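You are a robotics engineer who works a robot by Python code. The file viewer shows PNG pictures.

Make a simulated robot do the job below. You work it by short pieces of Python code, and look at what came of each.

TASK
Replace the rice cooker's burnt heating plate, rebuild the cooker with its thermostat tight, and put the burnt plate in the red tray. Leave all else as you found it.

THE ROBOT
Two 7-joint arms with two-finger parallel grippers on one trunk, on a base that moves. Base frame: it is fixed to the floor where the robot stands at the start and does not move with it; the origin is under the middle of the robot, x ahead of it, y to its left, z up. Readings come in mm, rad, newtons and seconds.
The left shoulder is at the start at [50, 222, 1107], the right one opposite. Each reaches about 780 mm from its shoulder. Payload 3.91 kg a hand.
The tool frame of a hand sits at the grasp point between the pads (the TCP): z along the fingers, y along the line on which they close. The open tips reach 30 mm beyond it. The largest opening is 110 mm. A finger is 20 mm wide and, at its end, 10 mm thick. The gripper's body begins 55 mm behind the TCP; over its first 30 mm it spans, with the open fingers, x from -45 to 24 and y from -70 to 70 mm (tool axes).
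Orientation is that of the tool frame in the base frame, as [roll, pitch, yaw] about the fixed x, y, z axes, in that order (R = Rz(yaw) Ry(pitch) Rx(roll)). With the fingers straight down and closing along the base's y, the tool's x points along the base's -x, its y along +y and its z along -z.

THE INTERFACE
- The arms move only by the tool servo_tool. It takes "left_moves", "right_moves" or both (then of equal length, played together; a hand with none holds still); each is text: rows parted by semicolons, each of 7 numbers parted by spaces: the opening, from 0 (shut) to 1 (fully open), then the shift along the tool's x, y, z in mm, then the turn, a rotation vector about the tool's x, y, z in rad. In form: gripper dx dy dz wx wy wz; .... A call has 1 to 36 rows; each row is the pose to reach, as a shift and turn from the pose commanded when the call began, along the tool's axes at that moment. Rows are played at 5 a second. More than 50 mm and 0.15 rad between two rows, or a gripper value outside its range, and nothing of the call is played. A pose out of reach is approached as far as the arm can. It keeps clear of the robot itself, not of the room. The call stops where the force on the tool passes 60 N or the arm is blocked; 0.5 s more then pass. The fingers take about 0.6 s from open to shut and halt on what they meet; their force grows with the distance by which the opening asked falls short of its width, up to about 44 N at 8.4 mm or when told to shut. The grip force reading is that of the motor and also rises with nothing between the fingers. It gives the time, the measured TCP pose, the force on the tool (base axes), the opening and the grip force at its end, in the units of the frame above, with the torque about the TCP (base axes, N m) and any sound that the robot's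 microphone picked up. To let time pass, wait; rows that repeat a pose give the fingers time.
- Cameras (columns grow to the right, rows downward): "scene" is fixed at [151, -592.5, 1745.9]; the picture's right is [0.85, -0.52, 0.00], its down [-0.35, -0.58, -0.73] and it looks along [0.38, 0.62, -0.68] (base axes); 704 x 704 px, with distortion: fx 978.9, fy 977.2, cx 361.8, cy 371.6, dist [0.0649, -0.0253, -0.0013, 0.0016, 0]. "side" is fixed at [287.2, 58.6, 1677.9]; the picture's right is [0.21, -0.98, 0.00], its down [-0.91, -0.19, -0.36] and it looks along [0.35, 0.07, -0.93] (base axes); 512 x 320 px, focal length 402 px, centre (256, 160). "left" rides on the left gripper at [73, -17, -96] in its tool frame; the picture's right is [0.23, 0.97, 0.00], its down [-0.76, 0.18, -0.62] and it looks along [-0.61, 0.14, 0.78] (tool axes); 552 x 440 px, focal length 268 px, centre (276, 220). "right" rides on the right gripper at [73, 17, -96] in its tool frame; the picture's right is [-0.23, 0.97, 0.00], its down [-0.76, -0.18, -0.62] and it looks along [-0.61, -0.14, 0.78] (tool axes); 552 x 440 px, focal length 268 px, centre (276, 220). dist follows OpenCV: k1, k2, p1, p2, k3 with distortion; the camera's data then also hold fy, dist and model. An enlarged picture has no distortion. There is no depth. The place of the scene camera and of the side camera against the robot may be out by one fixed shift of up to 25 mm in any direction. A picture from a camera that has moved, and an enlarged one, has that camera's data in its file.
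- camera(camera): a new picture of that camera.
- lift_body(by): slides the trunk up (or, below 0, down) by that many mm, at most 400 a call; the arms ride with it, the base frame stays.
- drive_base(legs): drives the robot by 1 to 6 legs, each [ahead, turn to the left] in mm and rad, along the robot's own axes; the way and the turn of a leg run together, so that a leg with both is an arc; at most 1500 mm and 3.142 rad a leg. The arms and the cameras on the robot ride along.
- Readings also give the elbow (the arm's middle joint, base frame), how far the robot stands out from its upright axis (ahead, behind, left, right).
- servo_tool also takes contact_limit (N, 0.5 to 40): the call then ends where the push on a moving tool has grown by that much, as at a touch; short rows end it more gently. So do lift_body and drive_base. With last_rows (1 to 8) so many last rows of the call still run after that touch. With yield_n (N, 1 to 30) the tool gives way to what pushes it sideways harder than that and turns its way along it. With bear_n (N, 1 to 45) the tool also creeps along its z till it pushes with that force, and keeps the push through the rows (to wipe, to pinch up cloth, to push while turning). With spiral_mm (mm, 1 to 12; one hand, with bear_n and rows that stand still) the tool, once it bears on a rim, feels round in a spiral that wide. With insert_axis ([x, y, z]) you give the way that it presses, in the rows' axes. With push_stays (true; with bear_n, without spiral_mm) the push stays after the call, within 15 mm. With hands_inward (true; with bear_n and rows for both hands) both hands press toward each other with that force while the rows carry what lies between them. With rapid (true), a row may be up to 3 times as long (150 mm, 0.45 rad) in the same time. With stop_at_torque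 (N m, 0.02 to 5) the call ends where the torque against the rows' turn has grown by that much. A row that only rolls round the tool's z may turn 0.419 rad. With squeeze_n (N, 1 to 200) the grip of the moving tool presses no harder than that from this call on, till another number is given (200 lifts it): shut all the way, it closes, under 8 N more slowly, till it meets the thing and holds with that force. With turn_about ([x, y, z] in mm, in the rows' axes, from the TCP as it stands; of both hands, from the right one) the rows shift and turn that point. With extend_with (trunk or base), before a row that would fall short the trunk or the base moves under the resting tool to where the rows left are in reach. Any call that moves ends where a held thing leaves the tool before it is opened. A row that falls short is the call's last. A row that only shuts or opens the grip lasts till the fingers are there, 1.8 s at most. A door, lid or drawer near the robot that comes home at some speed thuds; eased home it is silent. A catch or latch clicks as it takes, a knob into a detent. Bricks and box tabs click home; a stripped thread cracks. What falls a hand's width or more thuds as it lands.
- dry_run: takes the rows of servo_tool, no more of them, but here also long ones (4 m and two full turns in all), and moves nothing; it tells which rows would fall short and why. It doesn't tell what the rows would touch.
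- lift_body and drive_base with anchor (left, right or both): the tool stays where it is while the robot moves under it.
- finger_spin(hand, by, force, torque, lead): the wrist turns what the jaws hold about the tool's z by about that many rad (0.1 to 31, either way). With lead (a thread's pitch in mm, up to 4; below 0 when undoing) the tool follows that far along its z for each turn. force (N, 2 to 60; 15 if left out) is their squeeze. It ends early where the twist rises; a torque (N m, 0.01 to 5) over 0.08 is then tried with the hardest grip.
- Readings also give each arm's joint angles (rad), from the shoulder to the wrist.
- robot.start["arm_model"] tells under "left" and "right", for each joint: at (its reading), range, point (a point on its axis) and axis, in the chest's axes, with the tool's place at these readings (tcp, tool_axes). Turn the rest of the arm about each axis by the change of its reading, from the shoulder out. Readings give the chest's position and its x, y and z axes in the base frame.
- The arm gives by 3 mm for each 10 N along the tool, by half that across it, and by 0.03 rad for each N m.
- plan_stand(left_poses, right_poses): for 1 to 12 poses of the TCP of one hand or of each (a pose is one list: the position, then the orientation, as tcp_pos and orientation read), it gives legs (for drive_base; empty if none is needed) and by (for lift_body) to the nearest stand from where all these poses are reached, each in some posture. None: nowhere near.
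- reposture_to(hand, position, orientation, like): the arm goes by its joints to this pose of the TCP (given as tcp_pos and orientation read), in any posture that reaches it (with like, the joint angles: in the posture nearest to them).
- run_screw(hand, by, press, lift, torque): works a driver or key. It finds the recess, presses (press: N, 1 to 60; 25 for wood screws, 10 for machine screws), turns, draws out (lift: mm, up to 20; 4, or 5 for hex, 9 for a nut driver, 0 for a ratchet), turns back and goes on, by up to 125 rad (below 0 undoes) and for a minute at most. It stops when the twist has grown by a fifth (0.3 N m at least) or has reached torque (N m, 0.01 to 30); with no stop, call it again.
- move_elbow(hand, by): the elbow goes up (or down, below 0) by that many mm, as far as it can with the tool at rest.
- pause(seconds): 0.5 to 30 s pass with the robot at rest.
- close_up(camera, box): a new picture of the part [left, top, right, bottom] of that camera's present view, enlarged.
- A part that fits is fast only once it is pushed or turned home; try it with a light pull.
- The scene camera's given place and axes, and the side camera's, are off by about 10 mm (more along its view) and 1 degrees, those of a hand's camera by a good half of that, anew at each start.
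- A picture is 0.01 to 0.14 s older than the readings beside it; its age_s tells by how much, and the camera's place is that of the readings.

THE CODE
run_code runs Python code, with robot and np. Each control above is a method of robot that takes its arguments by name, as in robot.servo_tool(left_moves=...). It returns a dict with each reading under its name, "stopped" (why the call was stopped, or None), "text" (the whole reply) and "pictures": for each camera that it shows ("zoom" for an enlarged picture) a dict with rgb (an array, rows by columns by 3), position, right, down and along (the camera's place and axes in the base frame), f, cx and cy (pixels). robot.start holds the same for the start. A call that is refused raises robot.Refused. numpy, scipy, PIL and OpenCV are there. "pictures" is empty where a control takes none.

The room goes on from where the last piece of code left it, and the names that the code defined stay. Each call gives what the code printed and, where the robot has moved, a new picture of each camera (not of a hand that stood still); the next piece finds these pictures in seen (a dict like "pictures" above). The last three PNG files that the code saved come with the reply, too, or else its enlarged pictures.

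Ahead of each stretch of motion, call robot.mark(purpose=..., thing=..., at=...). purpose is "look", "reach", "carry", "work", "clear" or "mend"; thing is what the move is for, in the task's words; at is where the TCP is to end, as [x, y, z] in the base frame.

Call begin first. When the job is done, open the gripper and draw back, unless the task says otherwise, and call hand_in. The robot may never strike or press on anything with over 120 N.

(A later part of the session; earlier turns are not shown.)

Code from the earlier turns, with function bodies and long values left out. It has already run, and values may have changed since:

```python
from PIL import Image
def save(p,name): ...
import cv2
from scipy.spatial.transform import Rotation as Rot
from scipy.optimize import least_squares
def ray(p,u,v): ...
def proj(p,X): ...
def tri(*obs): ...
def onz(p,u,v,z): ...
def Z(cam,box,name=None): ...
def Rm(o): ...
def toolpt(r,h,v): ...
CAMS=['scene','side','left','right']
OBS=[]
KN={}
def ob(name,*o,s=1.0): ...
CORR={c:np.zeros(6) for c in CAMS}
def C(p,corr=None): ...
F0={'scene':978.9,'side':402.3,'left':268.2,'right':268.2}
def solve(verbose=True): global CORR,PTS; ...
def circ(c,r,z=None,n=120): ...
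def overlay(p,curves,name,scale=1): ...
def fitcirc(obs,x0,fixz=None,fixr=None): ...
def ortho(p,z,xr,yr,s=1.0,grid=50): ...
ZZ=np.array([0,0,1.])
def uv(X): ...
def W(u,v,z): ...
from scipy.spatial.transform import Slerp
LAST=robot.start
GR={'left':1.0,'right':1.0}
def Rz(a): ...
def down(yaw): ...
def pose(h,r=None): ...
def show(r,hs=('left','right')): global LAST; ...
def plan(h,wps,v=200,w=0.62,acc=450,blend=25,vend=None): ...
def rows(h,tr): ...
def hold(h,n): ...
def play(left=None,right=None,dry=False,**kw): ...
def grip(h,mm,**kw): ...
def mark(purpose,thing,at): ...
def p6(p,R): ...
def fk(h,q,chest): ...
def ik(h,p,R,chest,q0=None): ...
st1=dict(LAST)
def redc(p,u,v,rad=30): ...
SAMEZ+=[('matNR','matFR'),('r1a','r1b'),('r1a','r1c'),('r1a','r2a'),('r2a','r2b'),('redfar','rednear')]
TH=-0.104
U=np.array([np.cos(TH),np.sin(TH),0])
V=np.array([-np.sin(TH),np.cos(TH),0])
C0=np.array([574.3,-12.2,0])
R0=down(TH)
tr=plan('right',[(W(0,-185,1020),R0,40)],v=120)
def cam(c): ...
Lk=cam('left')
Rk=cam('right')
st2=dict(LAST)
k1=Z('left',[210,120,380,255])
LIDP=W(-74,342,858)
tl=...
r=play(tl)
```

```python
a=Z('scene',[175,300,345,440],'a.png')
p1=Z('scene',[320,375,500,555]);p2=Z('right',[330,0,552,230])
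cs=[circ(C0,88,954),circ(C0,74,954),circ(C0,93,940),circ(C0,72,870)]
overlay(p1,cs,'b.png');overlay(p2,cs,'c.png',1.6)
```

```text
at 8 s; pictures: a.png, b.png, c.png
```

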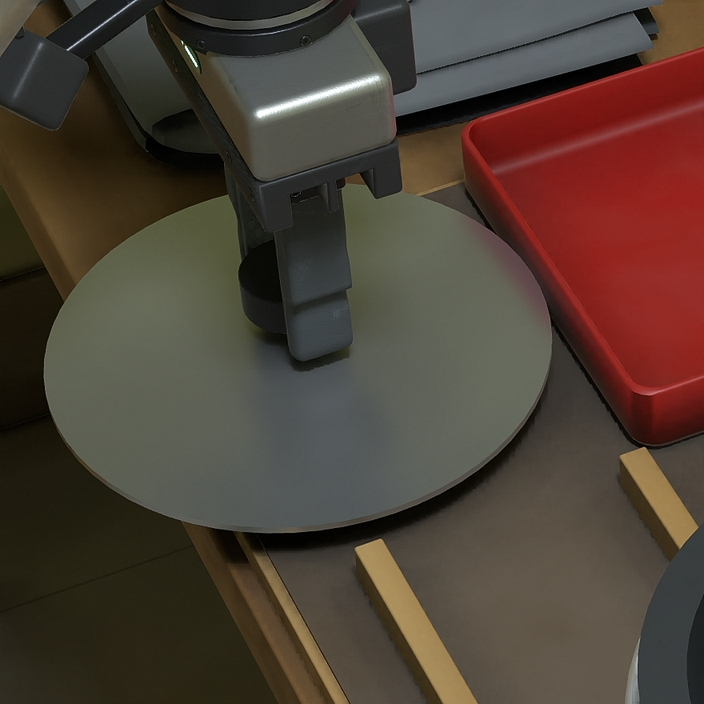

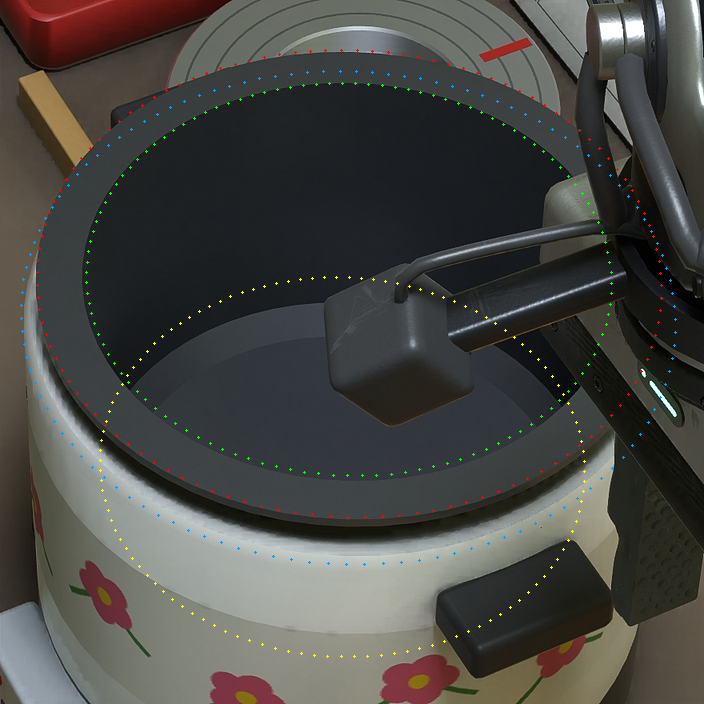

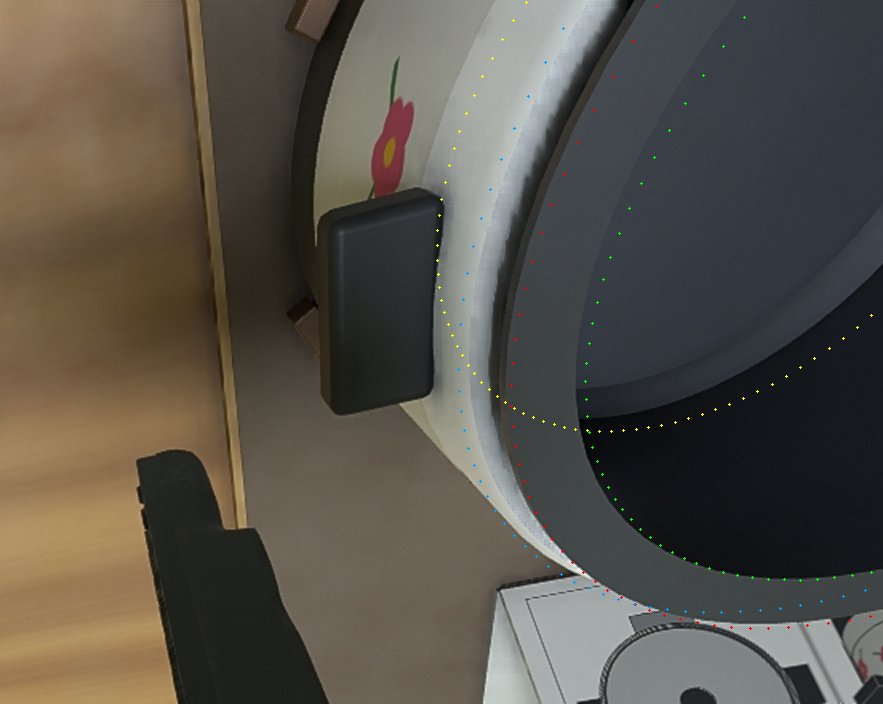

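```python
def line(h,p,R=None,step=5.,g=None):
    p0,Ra=pose(h);p=np.array(p,float);R=Ra if R is None else R
    n=max(1,int(np.ceil(np.linalg.norm(p-p0)/step)));sl=Slerp([0,1],Rot.from_matrix(np.array([Ra,R])))
    return [(p0+(p-p0)*k/n,sl(k/n).as_matrix(),GR[h] if g is None else g/110) for k in range(1,n+1)]
r=play(line('left',W(-75,343,836),step=4),contact_limit=3)
a=Z('scene',[175,300,345,440],'a.png')
```

```text
t 9.8 stopped: stopped in row 4 (left hand): the force on the tool changed by as much as was asked; the commanded pose now lies on the row's line, as far along as the tool got
  left [537.2 336.4 848.3] uv [-73.1 342.9] rot [-0.007 -0.    -0.105] F [0.3, 0.0, -1.7] T [0.02, -0.01, -0.01] w 33.0 gf 27.5
  | left joints allow a turn about the tool's z of: [0.349, -5.411]
  | stopped in row 4 (left hand): the force on the tool changed by as much as was asked; the commanded pose now lies on the row's line, as far along as the tool got
at 10 s; pictures: scene, left, side, a.png
```

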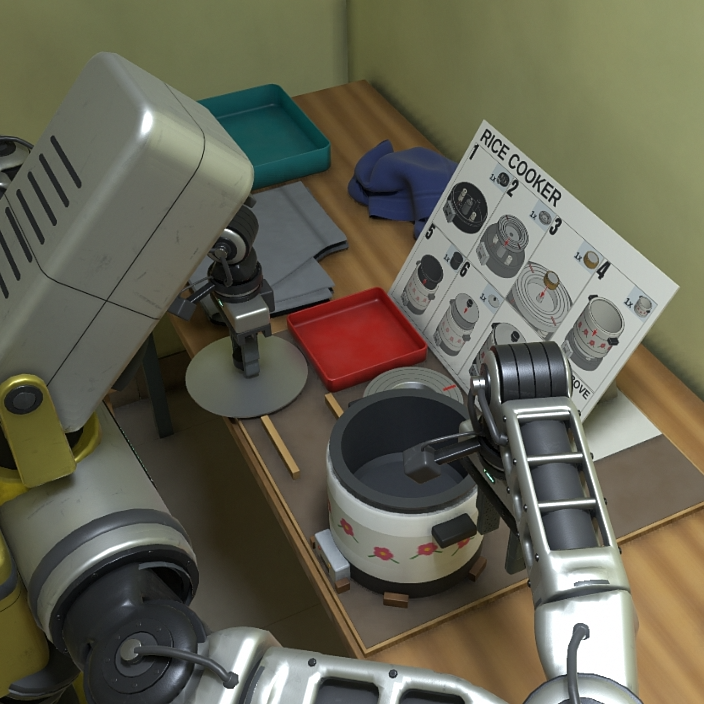

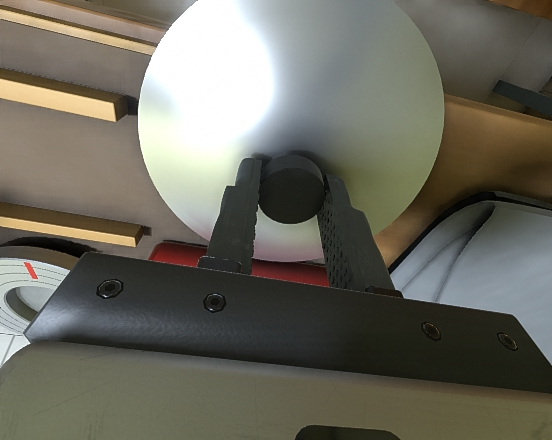

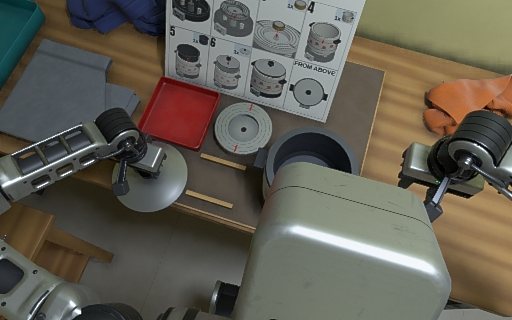

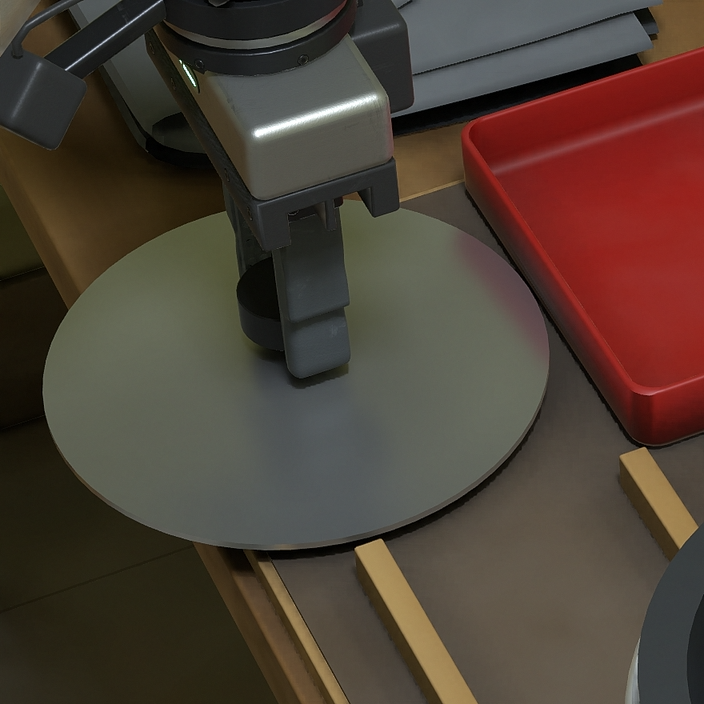

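```python
LID_PARK=pose('left')
mark('clear','rice cooker lid',LID_PARK[0]+[0,0,40])
r=grip('left',50)
tl=plan('left',[(LID_PARK[0]+[0,0,60],R0,50),(W(-15,150,1020),R0,38),(W(0,81.5,1020),R0,38),(W(0,81.5,976),R0,38)],blend=[35,35,25])
tr=plan('right',[(W(0,-81.5,1020),R0,38),(W(0,-81.5,976),R0,38)],blend=25,v=130)
tr=hold('right',len(tl)-len(tr))+tr
play(tl,tr,dry=True)
mark('reach','inner pot',W(0,81.5,976))
r=play(tl,tr)
```

```text
t 10.3 stopped: None
  left [537.2 336.5 848.3] uv [-73.1 343. ] rot [-0.007 -0.    -0.105] F [-0.2, 0.8, 0.8] T [-0.01, 0.0, -0.02] w 50.0 gf 0.1
  | left joints allow a turn about the tool's z of: [0.349, -5.411]
rows 13 every row is in reach
t 13.4 stopped: None
  left [582.2  68.7 974.3] uv [-0.5 81.3] rot [ 0.003  0.001 -0.105] F [-1.3, -0.4, 0.7] T [0.01, 0.0, 0.03] w 37.5 gf 0.1
  right [564.6 -91.8 977.8] uv [ -1.4 -80.2] rot [-0.     0.002 -0.1  ] F [-0.3, -0.5, 0.0] T [-0.02, 0.01, -0.01] w 36.9 gf 0.1
  | left joints allow a turn about the tool's z of: [1.047, -5.411]
  | right joints allow a turn about the tool's z of: [5.061, -1.222]
at 13 s; pictures: scene, right, left, side
```

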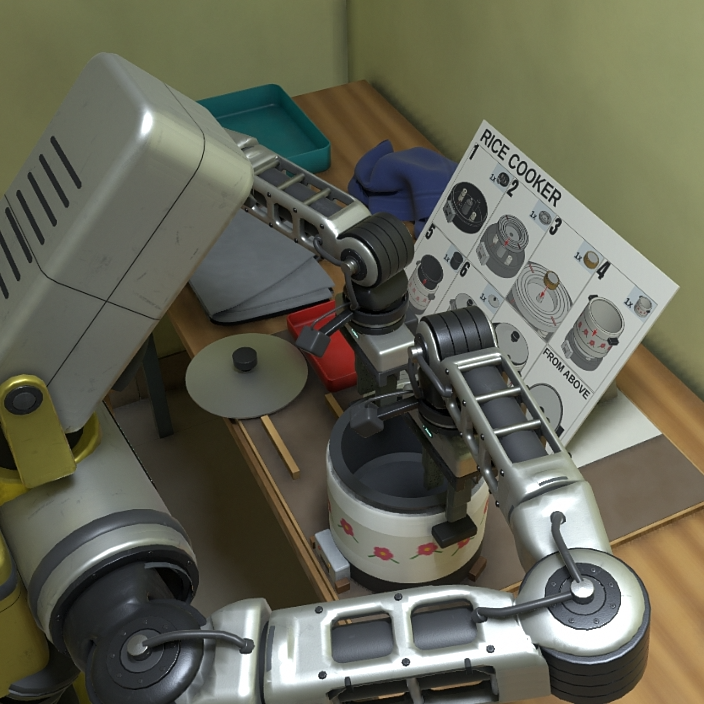

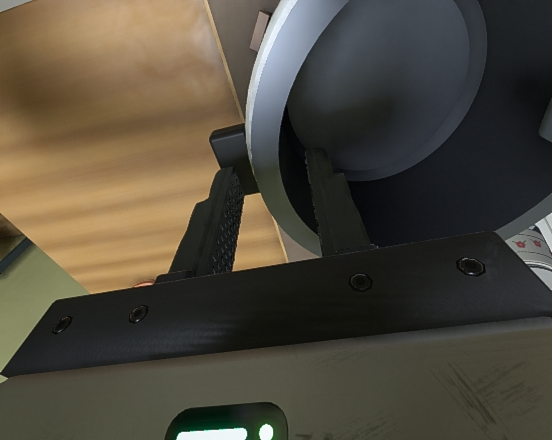

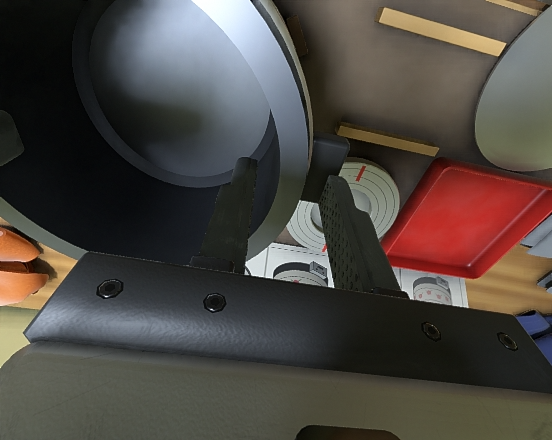

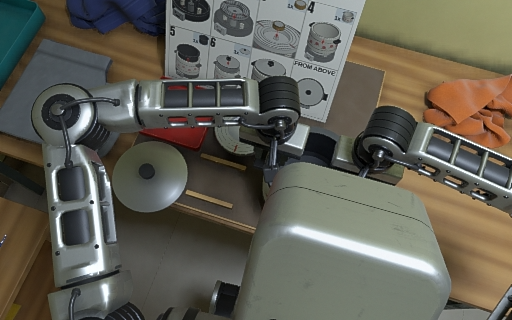

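```python
from scipy.ndimage import map_coordinates,gaussian_filter
def edges(p,c,r,angs,win=5,thr=3,sig=1.0,sign=0):
    """edge points near a predicted horizontal circle; angs in degrees from +u toward +v"""
    im=gaussian_filter(p['rgb'].astype(float),(sig,sig,0));q=C(p);out=[];H,Wd=im.shape[:2]
    for a in np.radians(angs):
        f=lambda a,r:proj(q,np.array(c)+r*(np.cos(a)*U+np.sin(a)*V))
        x=f(a,r);t=f(a+.01,r)-x;n=np.array([t[1],-t[0]])/np.linalg.norm(t)
        if n@(f(a,r+1)-x)<0:n=-n
        s=np.arange(-win,win+.01,.2);xy=x+s[:,None]*n
        if xy.min()<1 or xy[:,0].max()>Wd-2 or xy[:,1].max()>H-2: continue
        pr=np.stack([map_coordinates(im[...,k],[xy[:,1],xy[:,0]],order=3,prefilter=False) for k in range(3)],1)
        d=np.gradient(pr,.2,axis=0);g=np.linalg.norm(d,axis=1) if not sign else sign*d.sum(1)/1.7;i=g.argmax()
        if 0<i<len(s)-1 and g[i]>thr: out.append(tuple(xy[i]))
    return out
def dots(p,sets,name,scale=2):
    im=cv2.resize(p['rgb'],None,fx=scale,fy=scale,interpolation=cv2.INTER_CUBIC).copy()
    cols=[(255,0,0),(0,255,0),(0,160,255),(255,255,0),(255,0,255),(0,255,255)]
    for i,s in enumerate(sets):
        for u,v in s: cv2.circle(im,(int(round((u+.5)*scale-.5)),int(round((v+.5)*scale-.5))),2,cols[i%6],-1)
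    Image.fromarray(im).save(name)
L3=cam('left');R3=cam('right');st3=dict(LAST)
ar=np.arange
cz=W(0,0,953)
Ein=[(L3,edges(L3,cz,75,np.r_[ar(62,140,6),ar(-65,-25,6)],6)),(R3,edges(R3,cz,75,np.r_[ar(-140,-55,6),ar(25,45,6)],7)),(p1,edges(p1,cz,75,ar(20,240,10),8)),(p2,edges(p2,cz,75,ar(-130,-10,8),12))]
Eout=[(L3,edges(L3,cz,88,ar(70,130,6),4)),(R3,edges(R3,cz,88,ar(-130,-70,6),5)),(p1,edges(p1,cz,88,ar(20,140,10),5)),(p2,edges(p2,cz,88,ar(-50,-5,8),6))]
print(fitcirc(Ein,[574,-12,953,75]));print(fitcirc(Eout,[574,-12,953,88]))
dots(L3,[Ein[0][1],Eout[0][1]],'a.png');dots(R3,[Ein[1][1],Eout[1][1]],'b.png')
q1=Z('scene',[400,450,510,560],'c.png')
```

```text
(array([573.3, -12.8, 953.2,  75.1]), array([-0.1, -0.1, -0.1, -0.1, -0. , -0.2, -0.2, -0.3, -0.3, -0.3, -0.1,
       -0.3, -0.4, -1.1, -1. , -0.9, -1. , -0.9, -0.8,  1.3,  1.2,  1.2,
        1. ,  1.1,  1. ,  1. ,  0.9,  0.8,  0.8,  0.8,  0.6,  0.5,  1.2,
       -5.8,  0.7,  0.9,  1.3,  1.3,  1.3,  1.2,  1.1,  0.9,  0.8,  0.8,
        0.5,  0.4,  0.2,  0.2, -0. , -0.2, -0.5, -0.6, -0.8, -0.9, -1.1,
       -1.3, -1.3, -1.3,  0.2,  0.1,  0. , -0. , -0. , -0.1, -0.2, -0.3,
       -0.3, -0.4, -0.4, -0.4, -0.4, -0.5]))
(array([573.3, -13.1, 954.5,  88.3]), array([-0.6, -0.5, -0.4, -0.5, -0.1,  0.7,  1.7, -0.2, -0.1, -0.1, -1.4,
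        0.8,  0.5,  0.3, -0. ,  0.4,  0.3,  0.2,  0.2, -0. , -0.2, -0.2,
       -0.1,  1. , -0.3, -0.3, -0.2,  1. , -0.8, -0.8,  1.2, -1.4]))
at 13 s; pictures: a.png, b.png, c.png
```

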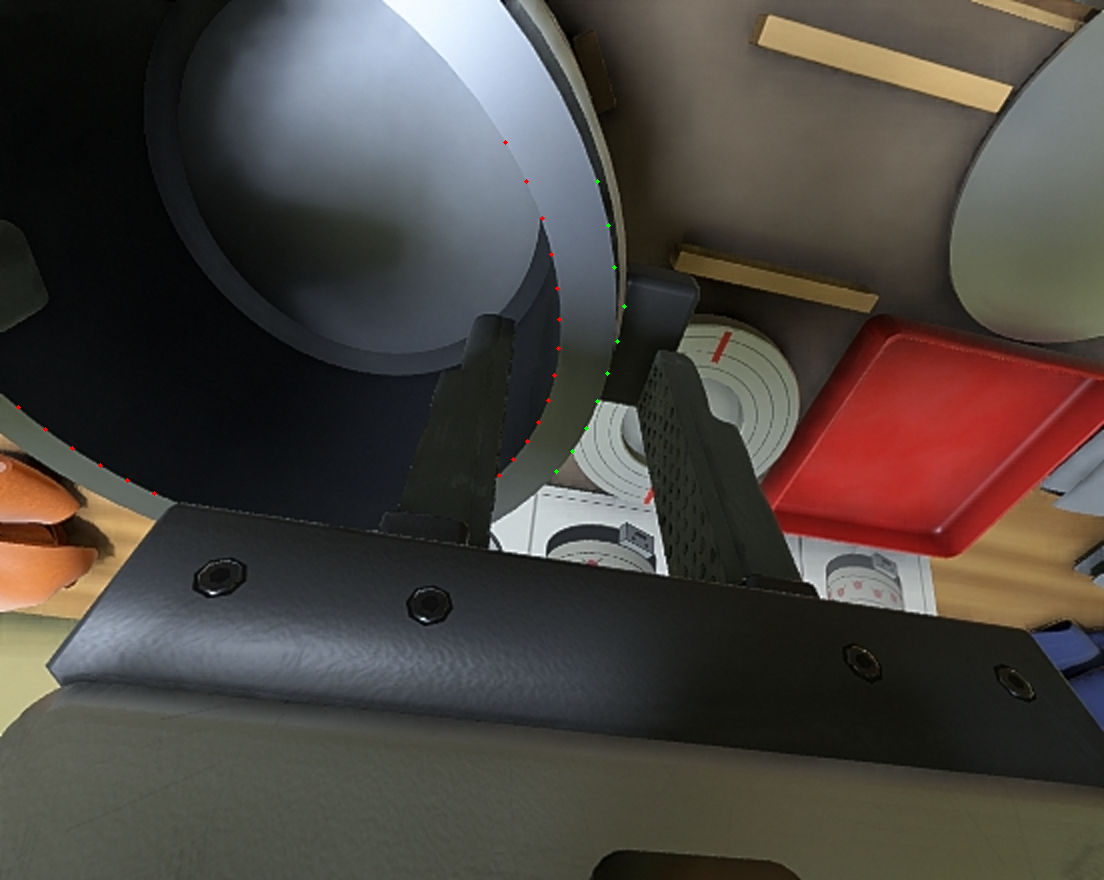

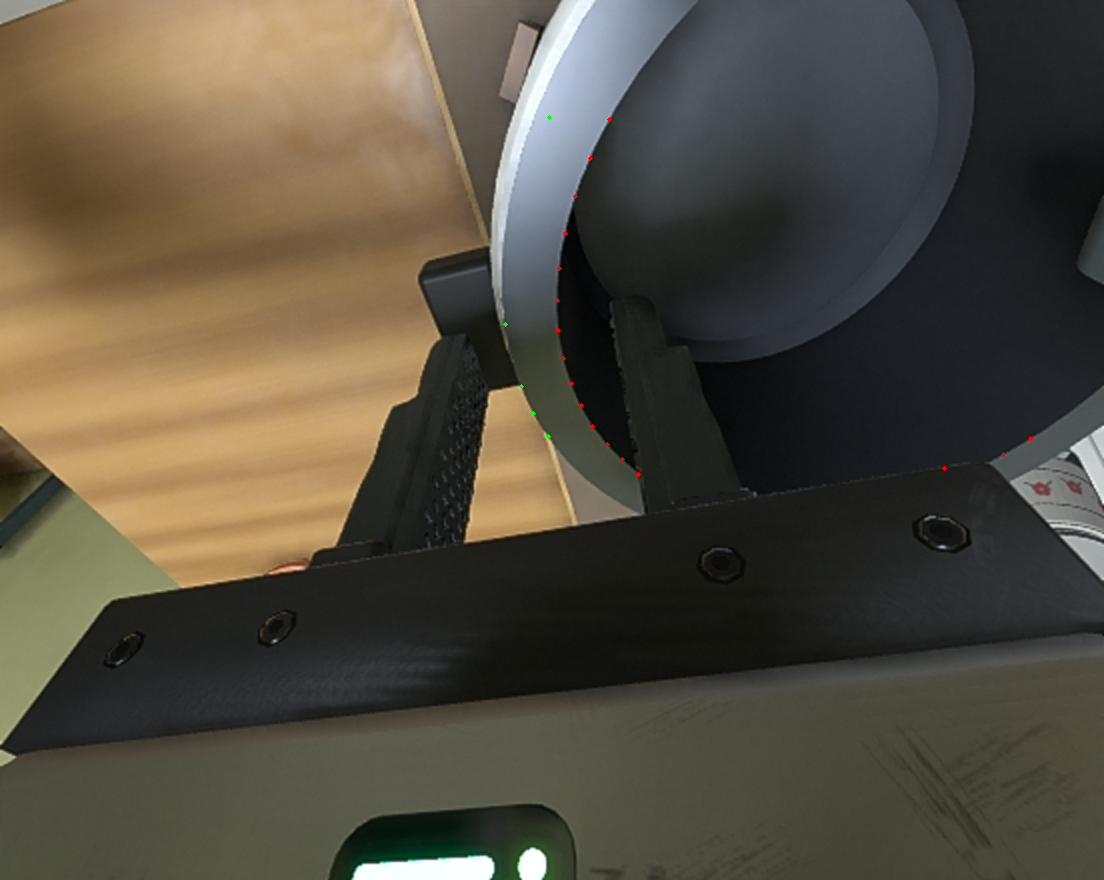

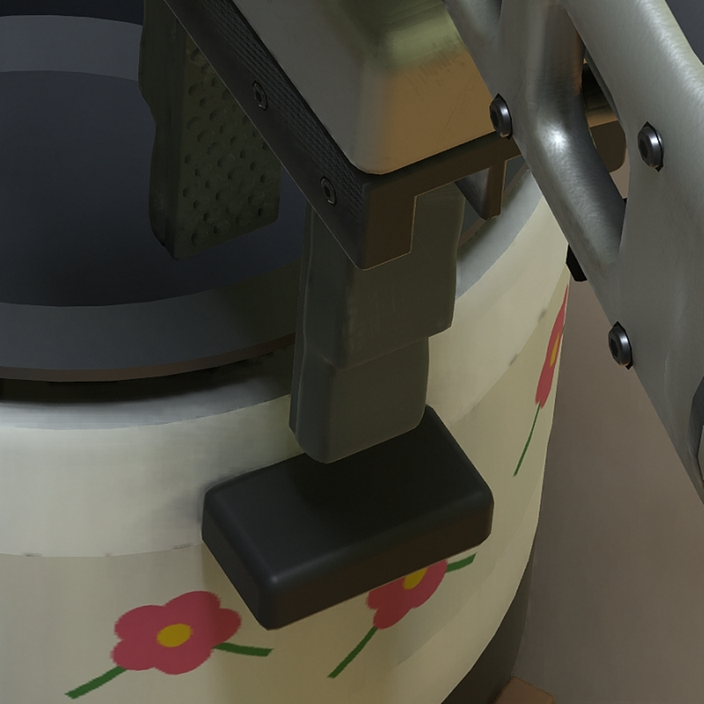

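```python
CIRC={}
def slim(p): return {k:p[k] for k in p if k!='rgb'}
def addcirc(n,E,x0): CIRC[n]=([(slim(p),np.array(pts)) for p,pts in E if len(pts)],np.array(x0,float))
def rays(q,pts):
    pts=np.array(pts,float)
    if 'dist' in q:
        K=np.array([[q['f'],0,q['cx']],[0,q['fy'],q['cy']],[0,0,1]]);xy=cv2.undistortPoints(pts[None],K,np.array(q['dist'])).reshape(-1,2)
    else: xy=(pts-[q['cx'],q['cy']])/q['f']
    return np.array(q['position']),xy[:,:1]*q['right']+xy[:,1:]*q['down']+q['along']
def solve(verbose=False):
    global CORR,PTS,CFIT
    names=sorted({o[0] for o in OBS});cn=list(CIRC)
    X0=[KN[n] if n in KN else tri(*[(C(o[1]),o[2],o[3]) for o in OBS if o[0]==n])[0] for n in names]
    m=24+3*len(names)
    x0=np.r_[np.concatenate([CORR[c] for c in CAMS]),np.ravel(X0),np.ravel([CIRC[n][1] for n in cn])]
    def res(x,show=False):
        co={c:x[6*i:6*i+6] for i,c in enumerate(CAMS)};X=dict(zip(names,x[24:m].reshape(-1,3)));r=[];cache={}
        def CC(p):
            k=(p['cam'],p['f'],p['cx'],p['cy'],tuple(p['position']))
            if k not in cache: cache[k]=C(p,co)
            return cache[k]
        for n,p,u,v,s in OBS:
            e=(proj(CC(p),X[n])-[u,v]);sg=s*max(0.7,0.35*p['f']/F0[p['cam']])
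            if show and np.linalg.norm(e)/sg>2.2: print(n,p['cam'],e/sg)
            r+=list(e/sg)
        for n,c in zip(cn,x[m:].reshape(-1,4)):
            for p,pts in CIRC[n][0]:
                o,d=rays(CC(p),pts);t=(c[2]-o[2])/d[:,2];e=np.linalg.norm(o[:2]+d[:,:2]*t[:,None]-c[:2],axis=1)-c[3]
                if show: print(n,p['cam'],'rms',e.std().round(2),e.mean().round(2))
                r+=list(e/(0.3*np.sqrt(max(1,len(e)/4))))
        for n in KN:
            if n in X: r+=list((X[n]-KN[n])/0.7)
        for a,b in SAMEZ: r.append((X[a][2]-X[b][2])/0.3)
        for c in CAMS:
            t,a=(12,0.015) if c in('scene','side') else (4,0.008)
            r+=list(co[c][:3]/t)+list(co[c][3:]/a)
        return np.array(r)
    sol=least_squares(res,x0,loss='soft_l1',f_scale=1.5,x_scale=np.r_[np.tile([1,1,1,.001,.001,.001],4),np.ones(len(x0)-24)],max_nfev=25)
    CORR={c:sol.x[6*i:6*i+6] for i,c in enumerate(CAMS)};PTS=dict(zip(names,sol.x[24:m].reshape(-1,3)));CFIT=dict(zip(cn,sol.x[m:].reshape(-1,4)))
    res(sol.x,True);print('cost',sol.cost)
    for c in CAMS: print(c,CORR[c])
    for n in cn: print(n,CFIT[n].round(1),uv(CFIT[n][:3]))
    if verbose:
        for n in names:
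            if n not in KN: print(n,uv(PTS[n]))
Ein[1]=(R3,Ein[1][1][:-1])
addcirc('potin',Ein,[573.3,-12.8,953.2,75.1])
ob('cardknob',(Rk,490.3,228.2),(Lk,285.2,272.8));ob('cardBR',(Rk,434.7,195.6))
ob('r1a',(L3,378,22.3),(Lk,452,39));ob('r1b',(L3,383.5,7.3),(Lk,458.7,26.5));ob('r1c',(L3,499.5,55.7));ob('r2a',(L3,436,155.5),(Lk,487.3,154.3));ob('rednear',redc(L3,361,173,10))
ob('g5',(q1,174,262),s=1.5);KN['g5']=toolpt(st3,'right',(10,18.5,30))
ob('g6',(q1,280,219),s=1.5);KN['g6']=toolpt(st3,'right',(-10,18.5,30))
solve(True)
def oncyl(p,u,v,r,c=None,far=False):
    c=C0 if c is None else c;o,d=ray(C(p),u,v);a=d[:2]@d[:2];b=d[:2]@(o-c)[:2];cc=(o-c)[:2]@(o-c)[:2]-r*r
    return o+d*(-b+(1 if far else -1)*np.sqrt(b*b-a*cc))/a
cp=CFIT['potin'][:3]
for a,r in [((100,367),88),((100,378),88),((100,428),89),((100,428),91),((100,455),93),((100,556),93)]: print(a,r,uv(oncyl(q1,*a,r,cp)))
```

```text
r2b left [-1.651  2.577]
r1a left [0.326 2.217]
r1b left [-1.145  4.329]
r1b side [-2.475 -1.327]
flowerZ scene [ 2.415 -0.485]
cardknob right [0.302 2.901]
potin left rms 0.1 -0.08
potin right rms 1.49 -0.2
potin scene rms 0.27 0.04
potin right rms 0.03 -0.04
cost 90.46872669700724
scene [  6.796  -4.489 -14.12   -0.014   0.002   0.013]
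side [ 5.542 -3.483  0.099 -0.     0.02  -0.006]
left [-4.032 -2.63  -2.029 -0.013 -0.019  0.003]
right [ 3.483  3.358 -3.028 -0.009 -0.011  0.006]
potin [573.2 -13.1 954.6  74.9] [ -1.   -1.  954.6]
cardB2 [189.5 202.2 802.1]
cardB3 [188.5 100.9 804. ]
cardBR [187.8   0.9 804.9]
cardM3 [254.  101.9 917.2]
cardknob [218.9  52.3 854.9]
flowerA [-65.4 -66.8 874.1]
flowerB [-89.8 -25.4 886.6]
flowerC [-90.8  23.1 877.5]
flowerZ [-23.4 -90.  885.2]
hole [101.3 173.3 806.7]
knob [ -0.4  -0.3 992.1]
matFR [ 382.6 -120.1  793. ]
matNL [-112.6  411.3  792.9]
matNR [-112.3 -118.4  792.9]
r1a [-79.6 138.5 804.1]
r1b [-89.1 138.7 804. ]
r1c [-80.  248.8 804.1]
r2a [ 13.9 248.6 804.1]
r2b [  4.6 247.4 804.1]
redfar [157.6 173.  818.2]
redlamp [-109.2   11.6  814.4]
rednear [ 44.7 173.7 818.2]
yellamp [-109.4  -16.6  814.9]
(100, 367) 88 [-36.1 -81.7 955.4]
(100, 378) 88 [-36.  -81.8 952.6]
(100, 428) 89 [-36.1 -82.8 940.8]
(100, 428) 91 [-37.1 -84.5 943.3]
(100, 455) 93 [-38.  -86.3 938.8]
(100, 556) 93 [-37.2 -86.7 911.5]
at 13 s; pictures: none, as the robot has not moved
```

```python
tl=[(W(-1,80.3,975),R0,26/110),(W(-1,80.3,975),R0,0)]
tr=[(W(-1,-82.3,975),R0,26/110),(W(-1,-82.3,975),R0,0)]
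r=play(tl,tr,squeeze_n=30)
POT_HOME={h:pose(h) for h in('left','right')}
def both(wps,**kw):
    """wps are shifts in the base frame, applied to both hands"""
    pr,Rr=pose('right');pl,Rl=pose('left')
    tr=plan('right',[(pr+np.array(d),None,None) for d in wps],**kw)
    return [(p-pr+pl,Rl,GR['left']) for p,R,g in tr],tr
dP=-24*U-212*V
tl,tr=both([130*ZZ,dP+130*ZZ,dP-55*ZZ],v=150,acc=300,blend=[28,28])
play(tl,tr,dry=True)
```

```text
t 15.0 stopped: None
  left [580.5  67.1 977.6] uv [-2.1 79.5] rot [-0.004 -0.001 -0.096] F [2.1, -1.8, 0.0] T [-0.03, -0.02, 0.32] w 13.8 gf 25.5
  right [565.6 -93.5 972.8] uv [ -0.2 -81.8] rot [ 0.006  0.001 -0.106] F [-1.6, 2.1, -0.5] T [0.15, 0.01, -0.06] w 14.2 gf 26.5
  | left joints allow a turn about the tool's z of: [1.047, -5.411]
  | right joints allow a turn about the tool's z of: [5.061, -1.222]
rows 21 every row is in reach
at 15 s; pictures: scene, right, left, side
```

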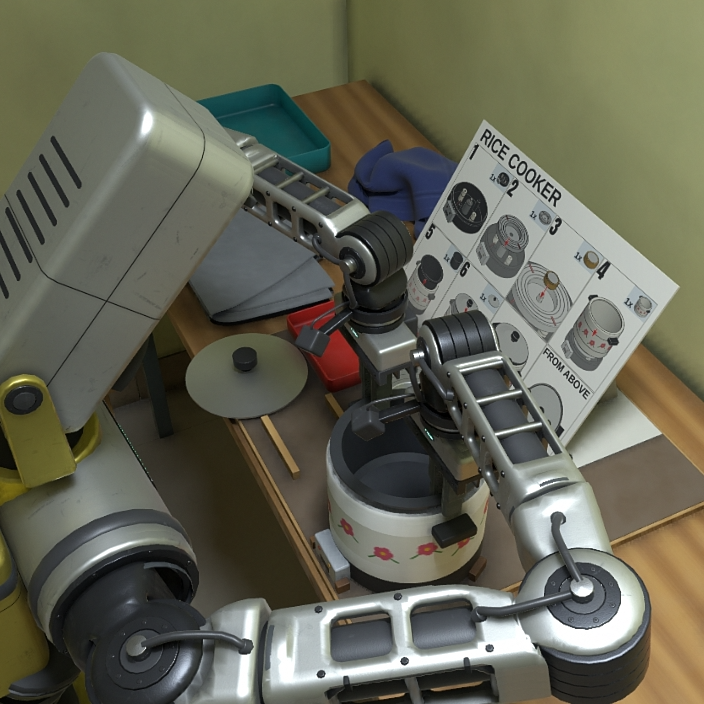

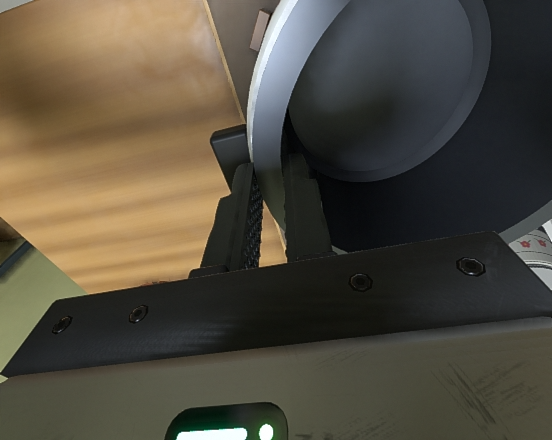

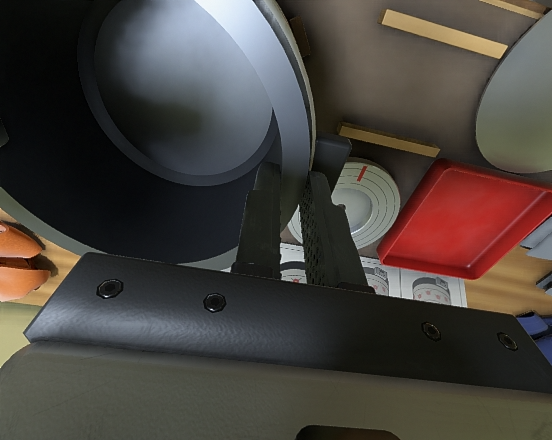

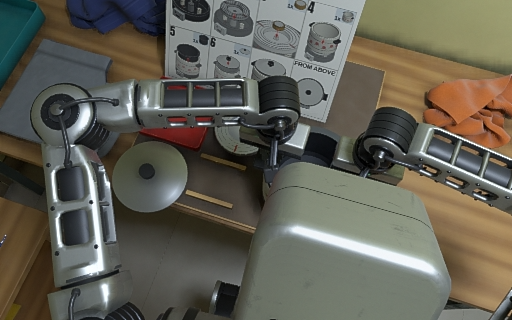

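```python
print(st3['chest axes'],st3['chest position'],LAST['chest axes'],LAST['chest position'])
print(L3['position'],toolpt(st3,'left',(73,-17,-96)),R3['position'],toolpt(st3,'right',(73,17,-96)))
r=robot.camera(camera='left');print(r['text'])
L4=cam('left');R4=cam('right');st4=dict(LAST)
print(L4['position'],toolpt(st4,'left',(73,-17,-96)),R4['position'],toolpt(st4,'right',(73,17,-96)))
cz=CFIT['potin'][:3]
for p,an in((L3,np.r_[ar(75,170,6),ar(-65,-25,6)]),(L4,np.r_[ar(92,170,6),ar(-65,-25,6)]),(R3,np.r_[ar(-160,-70,6),ar(30,45,6)]),(R4,np.r_[ar(-160,-100,6),ar(30,45,6)])):
    print(fitcirc([(p,edges(p,cz,75,an,6))],[574,-12,953,75],fixr=74.9))
for s in(robot.start,st1,st2,st3,st4):
    print([(fk(h,s[h+'_joint angles'],np.array(s['chest position']))[0]-s[h+'_tcp_pos']).round(1) for h in('left','right')])
```

```text
[[1.0, -0.0014, 0.0], [0.0014, 1.0, 0.0], [0.0, 0.0, 1.0]] [170.5, -0.5, 1107.3] [[1.0, -0.0014, -0.0001], [0.0014, 1.0, 0.0], [0.0001, 0.0, 1.0]] [170.6, -0.4, 1107.4]
[ 508.7   58.6 1070.7] [ 507.894   59.157 1070.329] [ 493.7  -68.8 1072.7] [ 493.847  -67.606 1073.939]
taken
[ 506.9   57.  1073.3] [ 506.148   57.498 1073.587] [ 494.9  -70.8 1069.3] [ 494.933  -69.455 1069.039]
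(array([573.3, -13.1, 954.4,  74.9]), array([-0. , -0. , -0. , -0.1,  0. , -0.1,  0. ,  0. ,  0.1,  0.1,  0.1,
       -0. , -0.1, -0.1, -0. , -0.1,  0.1, -0.1,  0.1,  0. ]))
(array([572.8, -13.9, 955.1,  74.9]), array([-0.1, -0.1, -0. ,  0. ,  0.2,  0.1,  0. , -0. , -0. , -0.1, -0.1,
        0.1,  0. , -0. , -0.1,  0. ]))
(array([572. , -12.8, 954.9,  74.9]), array([-0. , -0.1, -0. , -0. , -0.1, -0.1, -0. , -0. ,  0. ,  0. ,  0.1,
        0.2,  0.2, -2.2,  1. ,  1. ]))
(array([572.5, -13.4, 954.9,  74.9]), array([-0.2, -0.2, -0.1, -0. , -0. ,  0.1,  0.2,  0.2, -1.9,  0.9,  0.9]))
[array([-0.6, -0.9,  0.3]), array([-0.6, -1.3,  0.6])]
[array([0.7, 0.1, 0.3]), array([-1.1, -0.1, -0.3])]
[array([-0.6,  0. , -0.2]), array([0. , 0.5, 0.5])]
[array([-1.5, -0. , -0.1]), array([ 0.5, -0.7, -0.9])]
[array([ 0.1,  0.1, -0.2]), array([-0.2, -0.6,  0.5])]
at 15 s; pictures: none, as the robot has not moved
```

```python
def setR(h,R): LAST[h+'_orientation']=list(Rot.from_matrix(R).as_euler('xyz'))
setR('left',R0);setR('right',R0)
dP=-24*U-212*V
tl,tr=both([130*ZZ,dP+130*ZZ,dP-52*ZZ],v=150,acc=300,blend=[28,28])
mark('carry','inner pot',pose('right')[0]+dP-70*ZZ)
r=play(tl,tr)
```

```text
t 19.5 stopped: None
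  left [ 533.9 -142.2  930.2] uv [ -26.7 -133.5] rot [-0.001 -0.004 -0.097] F [0.3, -5.1, 4.4] T [0.04, -0.12, 0.3] w 13.7 gf 24.8
  right [ 516.7 -302.7  922.9] uv [ -27.1 -294.9] rot [ 0.012 -0.002 -0.11 ] F [-0.4, 5.1, 0.1] T [0.33, 0.03, -0.09] w 14.2 gf 27.6
  | left joints allow a turn about the tool's z of: [1.222, -4.189]
  | right joints allow a turn about the tool's z of: [5.061, -0.698]
at 20 s; pictures: scene, right, left, side
```

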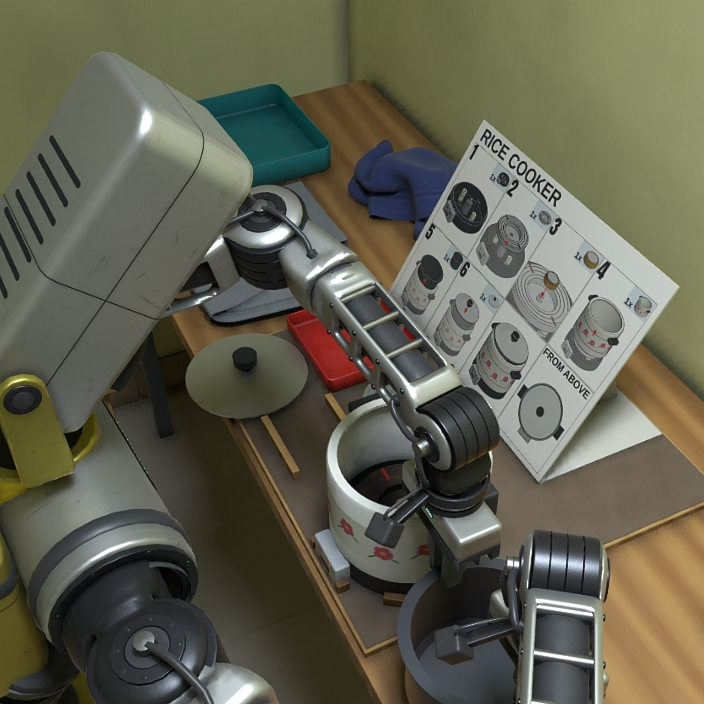

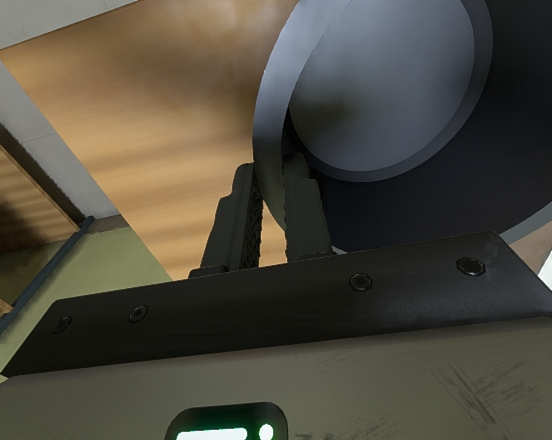

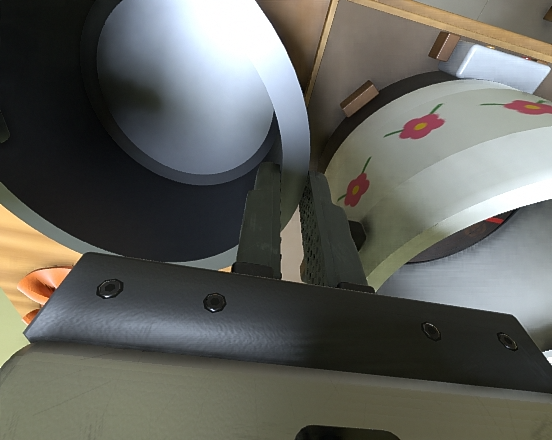

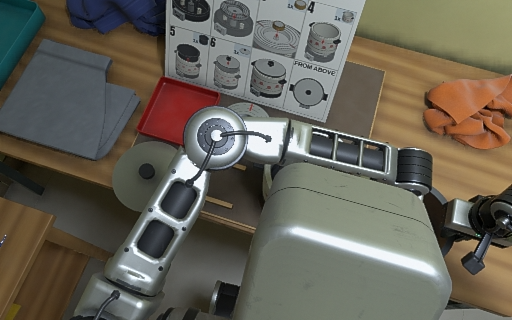

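```python
a=Z('left',[270,130,440,310],'a.png')
L5=cam('left');S5=Z('scene',[310,380,530,620])
def box(u0,u1,v0,v1,z): 
    t=np.linspace(0,1,15)
    return np.array([W(u0+(u1-u0)*s,v,z) for s in t for v in(v0,v1)]+[W(u,v0+(v1-v0)*s,z) for s in t for u in(u0,u1)])
cs=[box(-22,19,-115,-93,928),np.array([PTS[k] for k in('flowerA','flowerB','flowerZ')]),circ(W(-1,-1,0),93,829)]
overlay(L5,cs,'b.png',2);overlay(S5,cs,'c.png')
```

```text
at 20 s; pictures: a.png, b.png, c.png
```

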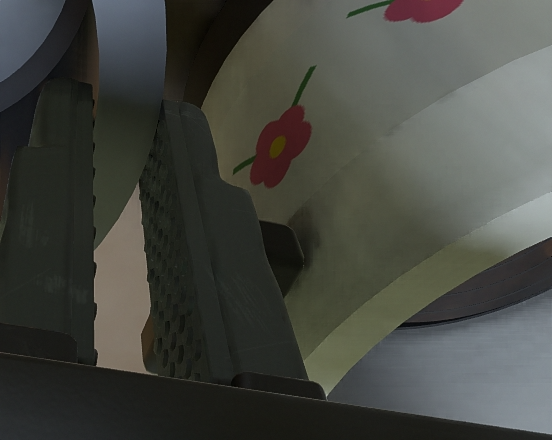

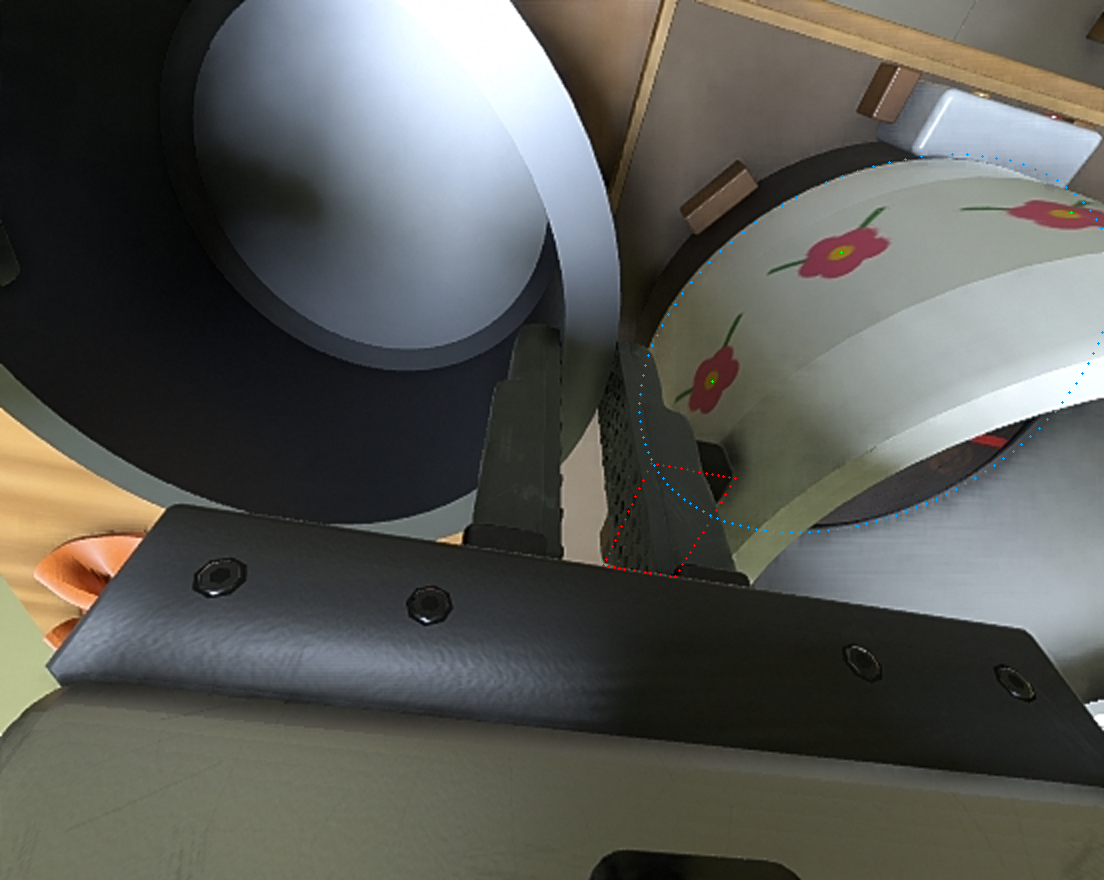

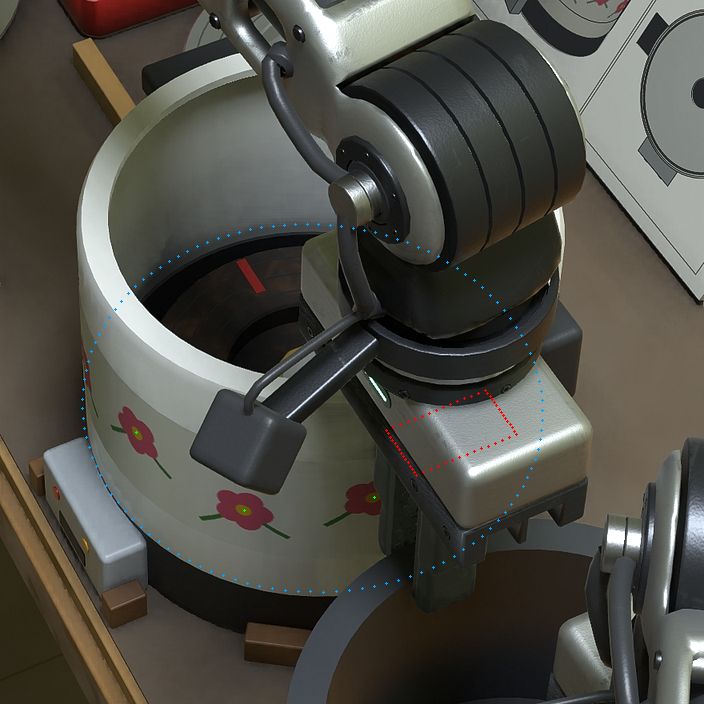

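```python
def shift2(ds,**kw):
    T={}
    for h in('left','right'):
        setR(h,R0);p,R=pose(h);T[h]=[(p+np.array(d),R,GR[h]) for d in ds]
    return play(T['left'],T['right'],**kw)
d=-4*U-20*V
mark('carry','inner pot',pose('right')[0]+d-20*ZZ)
r=shift2([d*0.35+1*ZZ,d*0.8-1*ZZ,d-6*ZZ])
if r['left_wrist_force'][2]+r['right_wrist_force'][2]<-1:
    r=shift2([-4*k*ZZ for k in range(1,8)],contact_limit=3)
```

```text
t 20.5 stopped: None
  left [ 528.4 -161.   919.4] uv [ -30.2 -152.8] rot [-0.005  0.003 -0.095] F [0.2, -5.9, -1.9] T [-0.15, 0.0, 0.29] w 13.7 gf 25.0
  right [ 513.6 -322.2  916.4] uv [ -28.2 -314.6] rot [ 0.006 -0.002 -0.11 ] F [-0.6, 6.1, -1.4] T [0.08, -0.05, -0.1] w 14.2 gf 26.8
  | left joints allow a turn about the tool's z of: [1.222, -3.665]
  | right joints allow a turn about the tool's z of: [5.236, -0.698]
t 21.8 stopped: stopped in row 4 (right hand): the force on the tool changed by as much as was asked; the commanded pose now lies on the row's line, as far along as the tool got
  left [ 528.9 -161.2  911. ] uv [ -29.7 -152.9] rot [-0.003  0.002 -0.088] F [1.6, -3.9, -0.9] T [-0.21, 0.06, 0.23] w 13.8 gf 25.3
  right [ 512.6 -322.4  907.5] uv [ -29.2 -314.9] rot [ 0.011 -0.001 -0.109] F [-1.6, 3.8, -0.8] T [0.17, 0.01, -0.03] w 14.1 gf 26.6
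  | left joints allow a turn about the tool's z of: [1.222, -3.84]
  | right joints allow a turn about the tool's z of: [5.236, -0.698]
  | stopped in row 4 (right hand): the force on the tool changed by as much as was asked; the commanded pose now lies on the row's line, as far along as the tool got
at 22 s; pictures: scene, right, left, side
```

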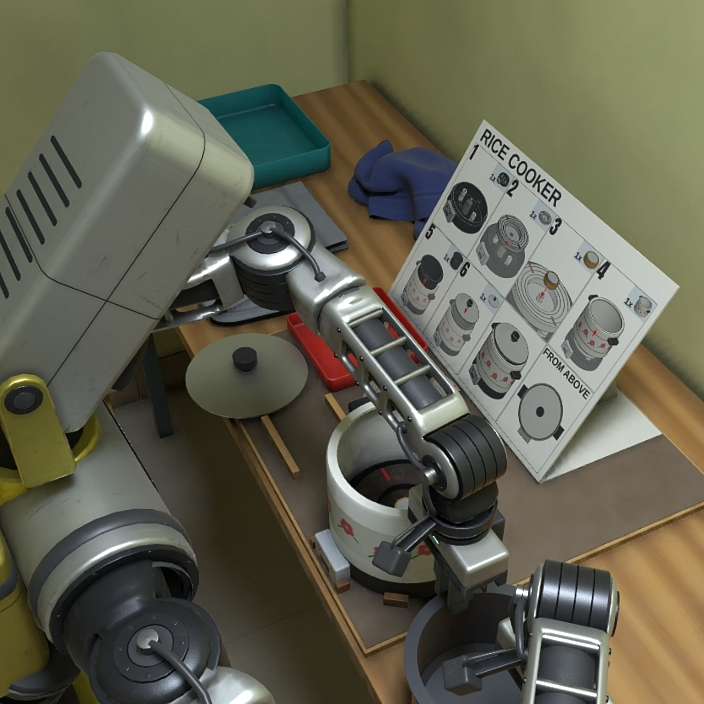

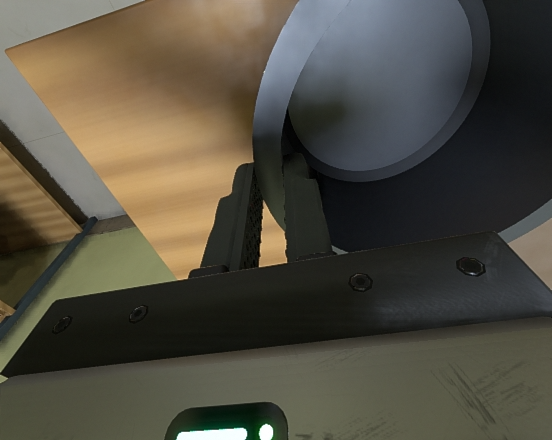

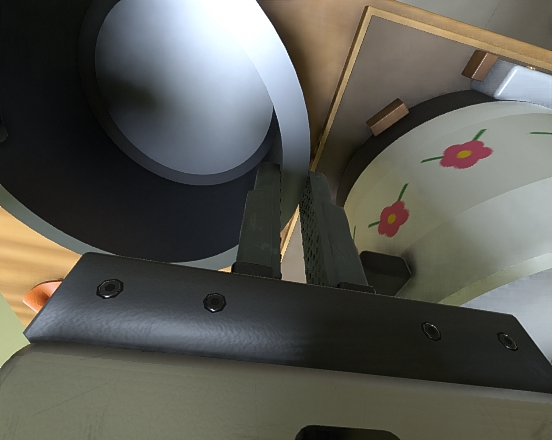

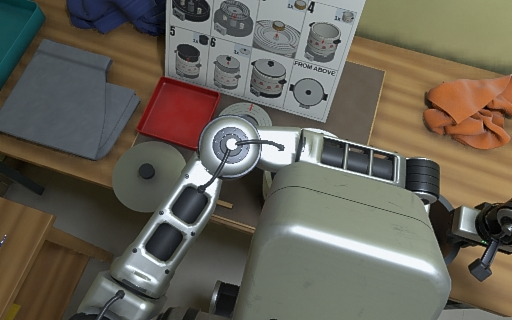

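```python
POT_PARK={h:pose(h) for h in('left','right')}
C0=np.array([573.3,-13.0,0])
print('shell inner',[np.hypot(*uv(onz(C(S5),*a,940))[:2]).round(1) for a in[(108,215),(140,305),(240,371),(160,122),(250,79)]],[np.hypot(*uv(onz(C(S5),*a,943))[:2]).round(1) for a in[(83,215),(150,345),(140,105),(230,56)]])
def grip2(mm,**kw):
    s='%.4f 0 0 0 0 0 0'%(mm/110);r=robot.servo_tool(left_moves=s,right_moves=s,**kw);GR['left']=GR['right']=mm/110;return show(r)
mark('clear','inner pot',pose('right')[0]+60*ZZ)
r=grip2(30)
aS=np.radians(30);RS=down(TH-aS);gS=np.array([-87*np.sin(aS),-87*np.cos(aS)])
pl=pose('left')[0];pr=pose('right')[0]
tl=plan('left',[([pl[0],pl[1],998],R0,30),(W(0,185,998),R0,52)],blend=28)
tr=plan('right',[([pr[0],pr[1],950],R0,30),(W(-40,-190,1000),down(TH-aS*.6),42),(W(*gS,1000),RS,42),(W(*gS,938),RS,42)],blend=[30,40,25],v=170)
play(tl,tr,dry=True)
mark('reach','cooker shell',W(*gS,938))
r=play(tl,tr)
```

```text
shell inner [np.float64(79.7), np.float64(80.0), np.float64(80.4), np.float64(77.5), np.float64(76.1)] [np.float64(89.0), np.float64(90.4), np.float64(87.6), np.float64(88.0)]
t 22.5 stopped: None
  left [ 528.  -159.7  911.8] uv [ -29.8 -150.6] rot [ 0.002 -0.001 -0.105] F [-0.1, -0.4, 0.5] T [0.03, 0.01, -0.03] w 29.7 gf 0.0
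  right [ 514.1 -324.1  906.5] uv [ -26.6 -315.6] rot [ 0.003  0.005 -0.109] F [-1.0, 0.0, 0.6] T [0.02, 0.0, -0.02] w 29.9 gf 0.0
  | left joints allow a turn about the tool's z of: [1.222, -3.84]
  | right joints allow a turn about the tool's z of: [5.236, -0.698]
rows 14 every row is in reach
t 25.6 stopped: None
  left [593.8 172.5 998.6] uv [  1.1 186.6] rot [ 0.003  0.001 -0.106] F [-0.4, 0.3, -1.0] T [0.04, 0.03, 0.01] w 50.7 gf 0.1
  right [520.4 -83.8 939. ] uv [-45.3 -75.9] rot [-0.005 -0.005 -0.628] F [0.1, -0.4, -0.5] T [0.01, 0.02, 0.02] w 41.8 gf 0.1
  | left joints allow a turn about the tool's z of: [0.873, -5.411]
  | right joints allow a turn about the tool's z of: [4.014, -1.92]
at 26 s; pictures: scene, right, left, side
```

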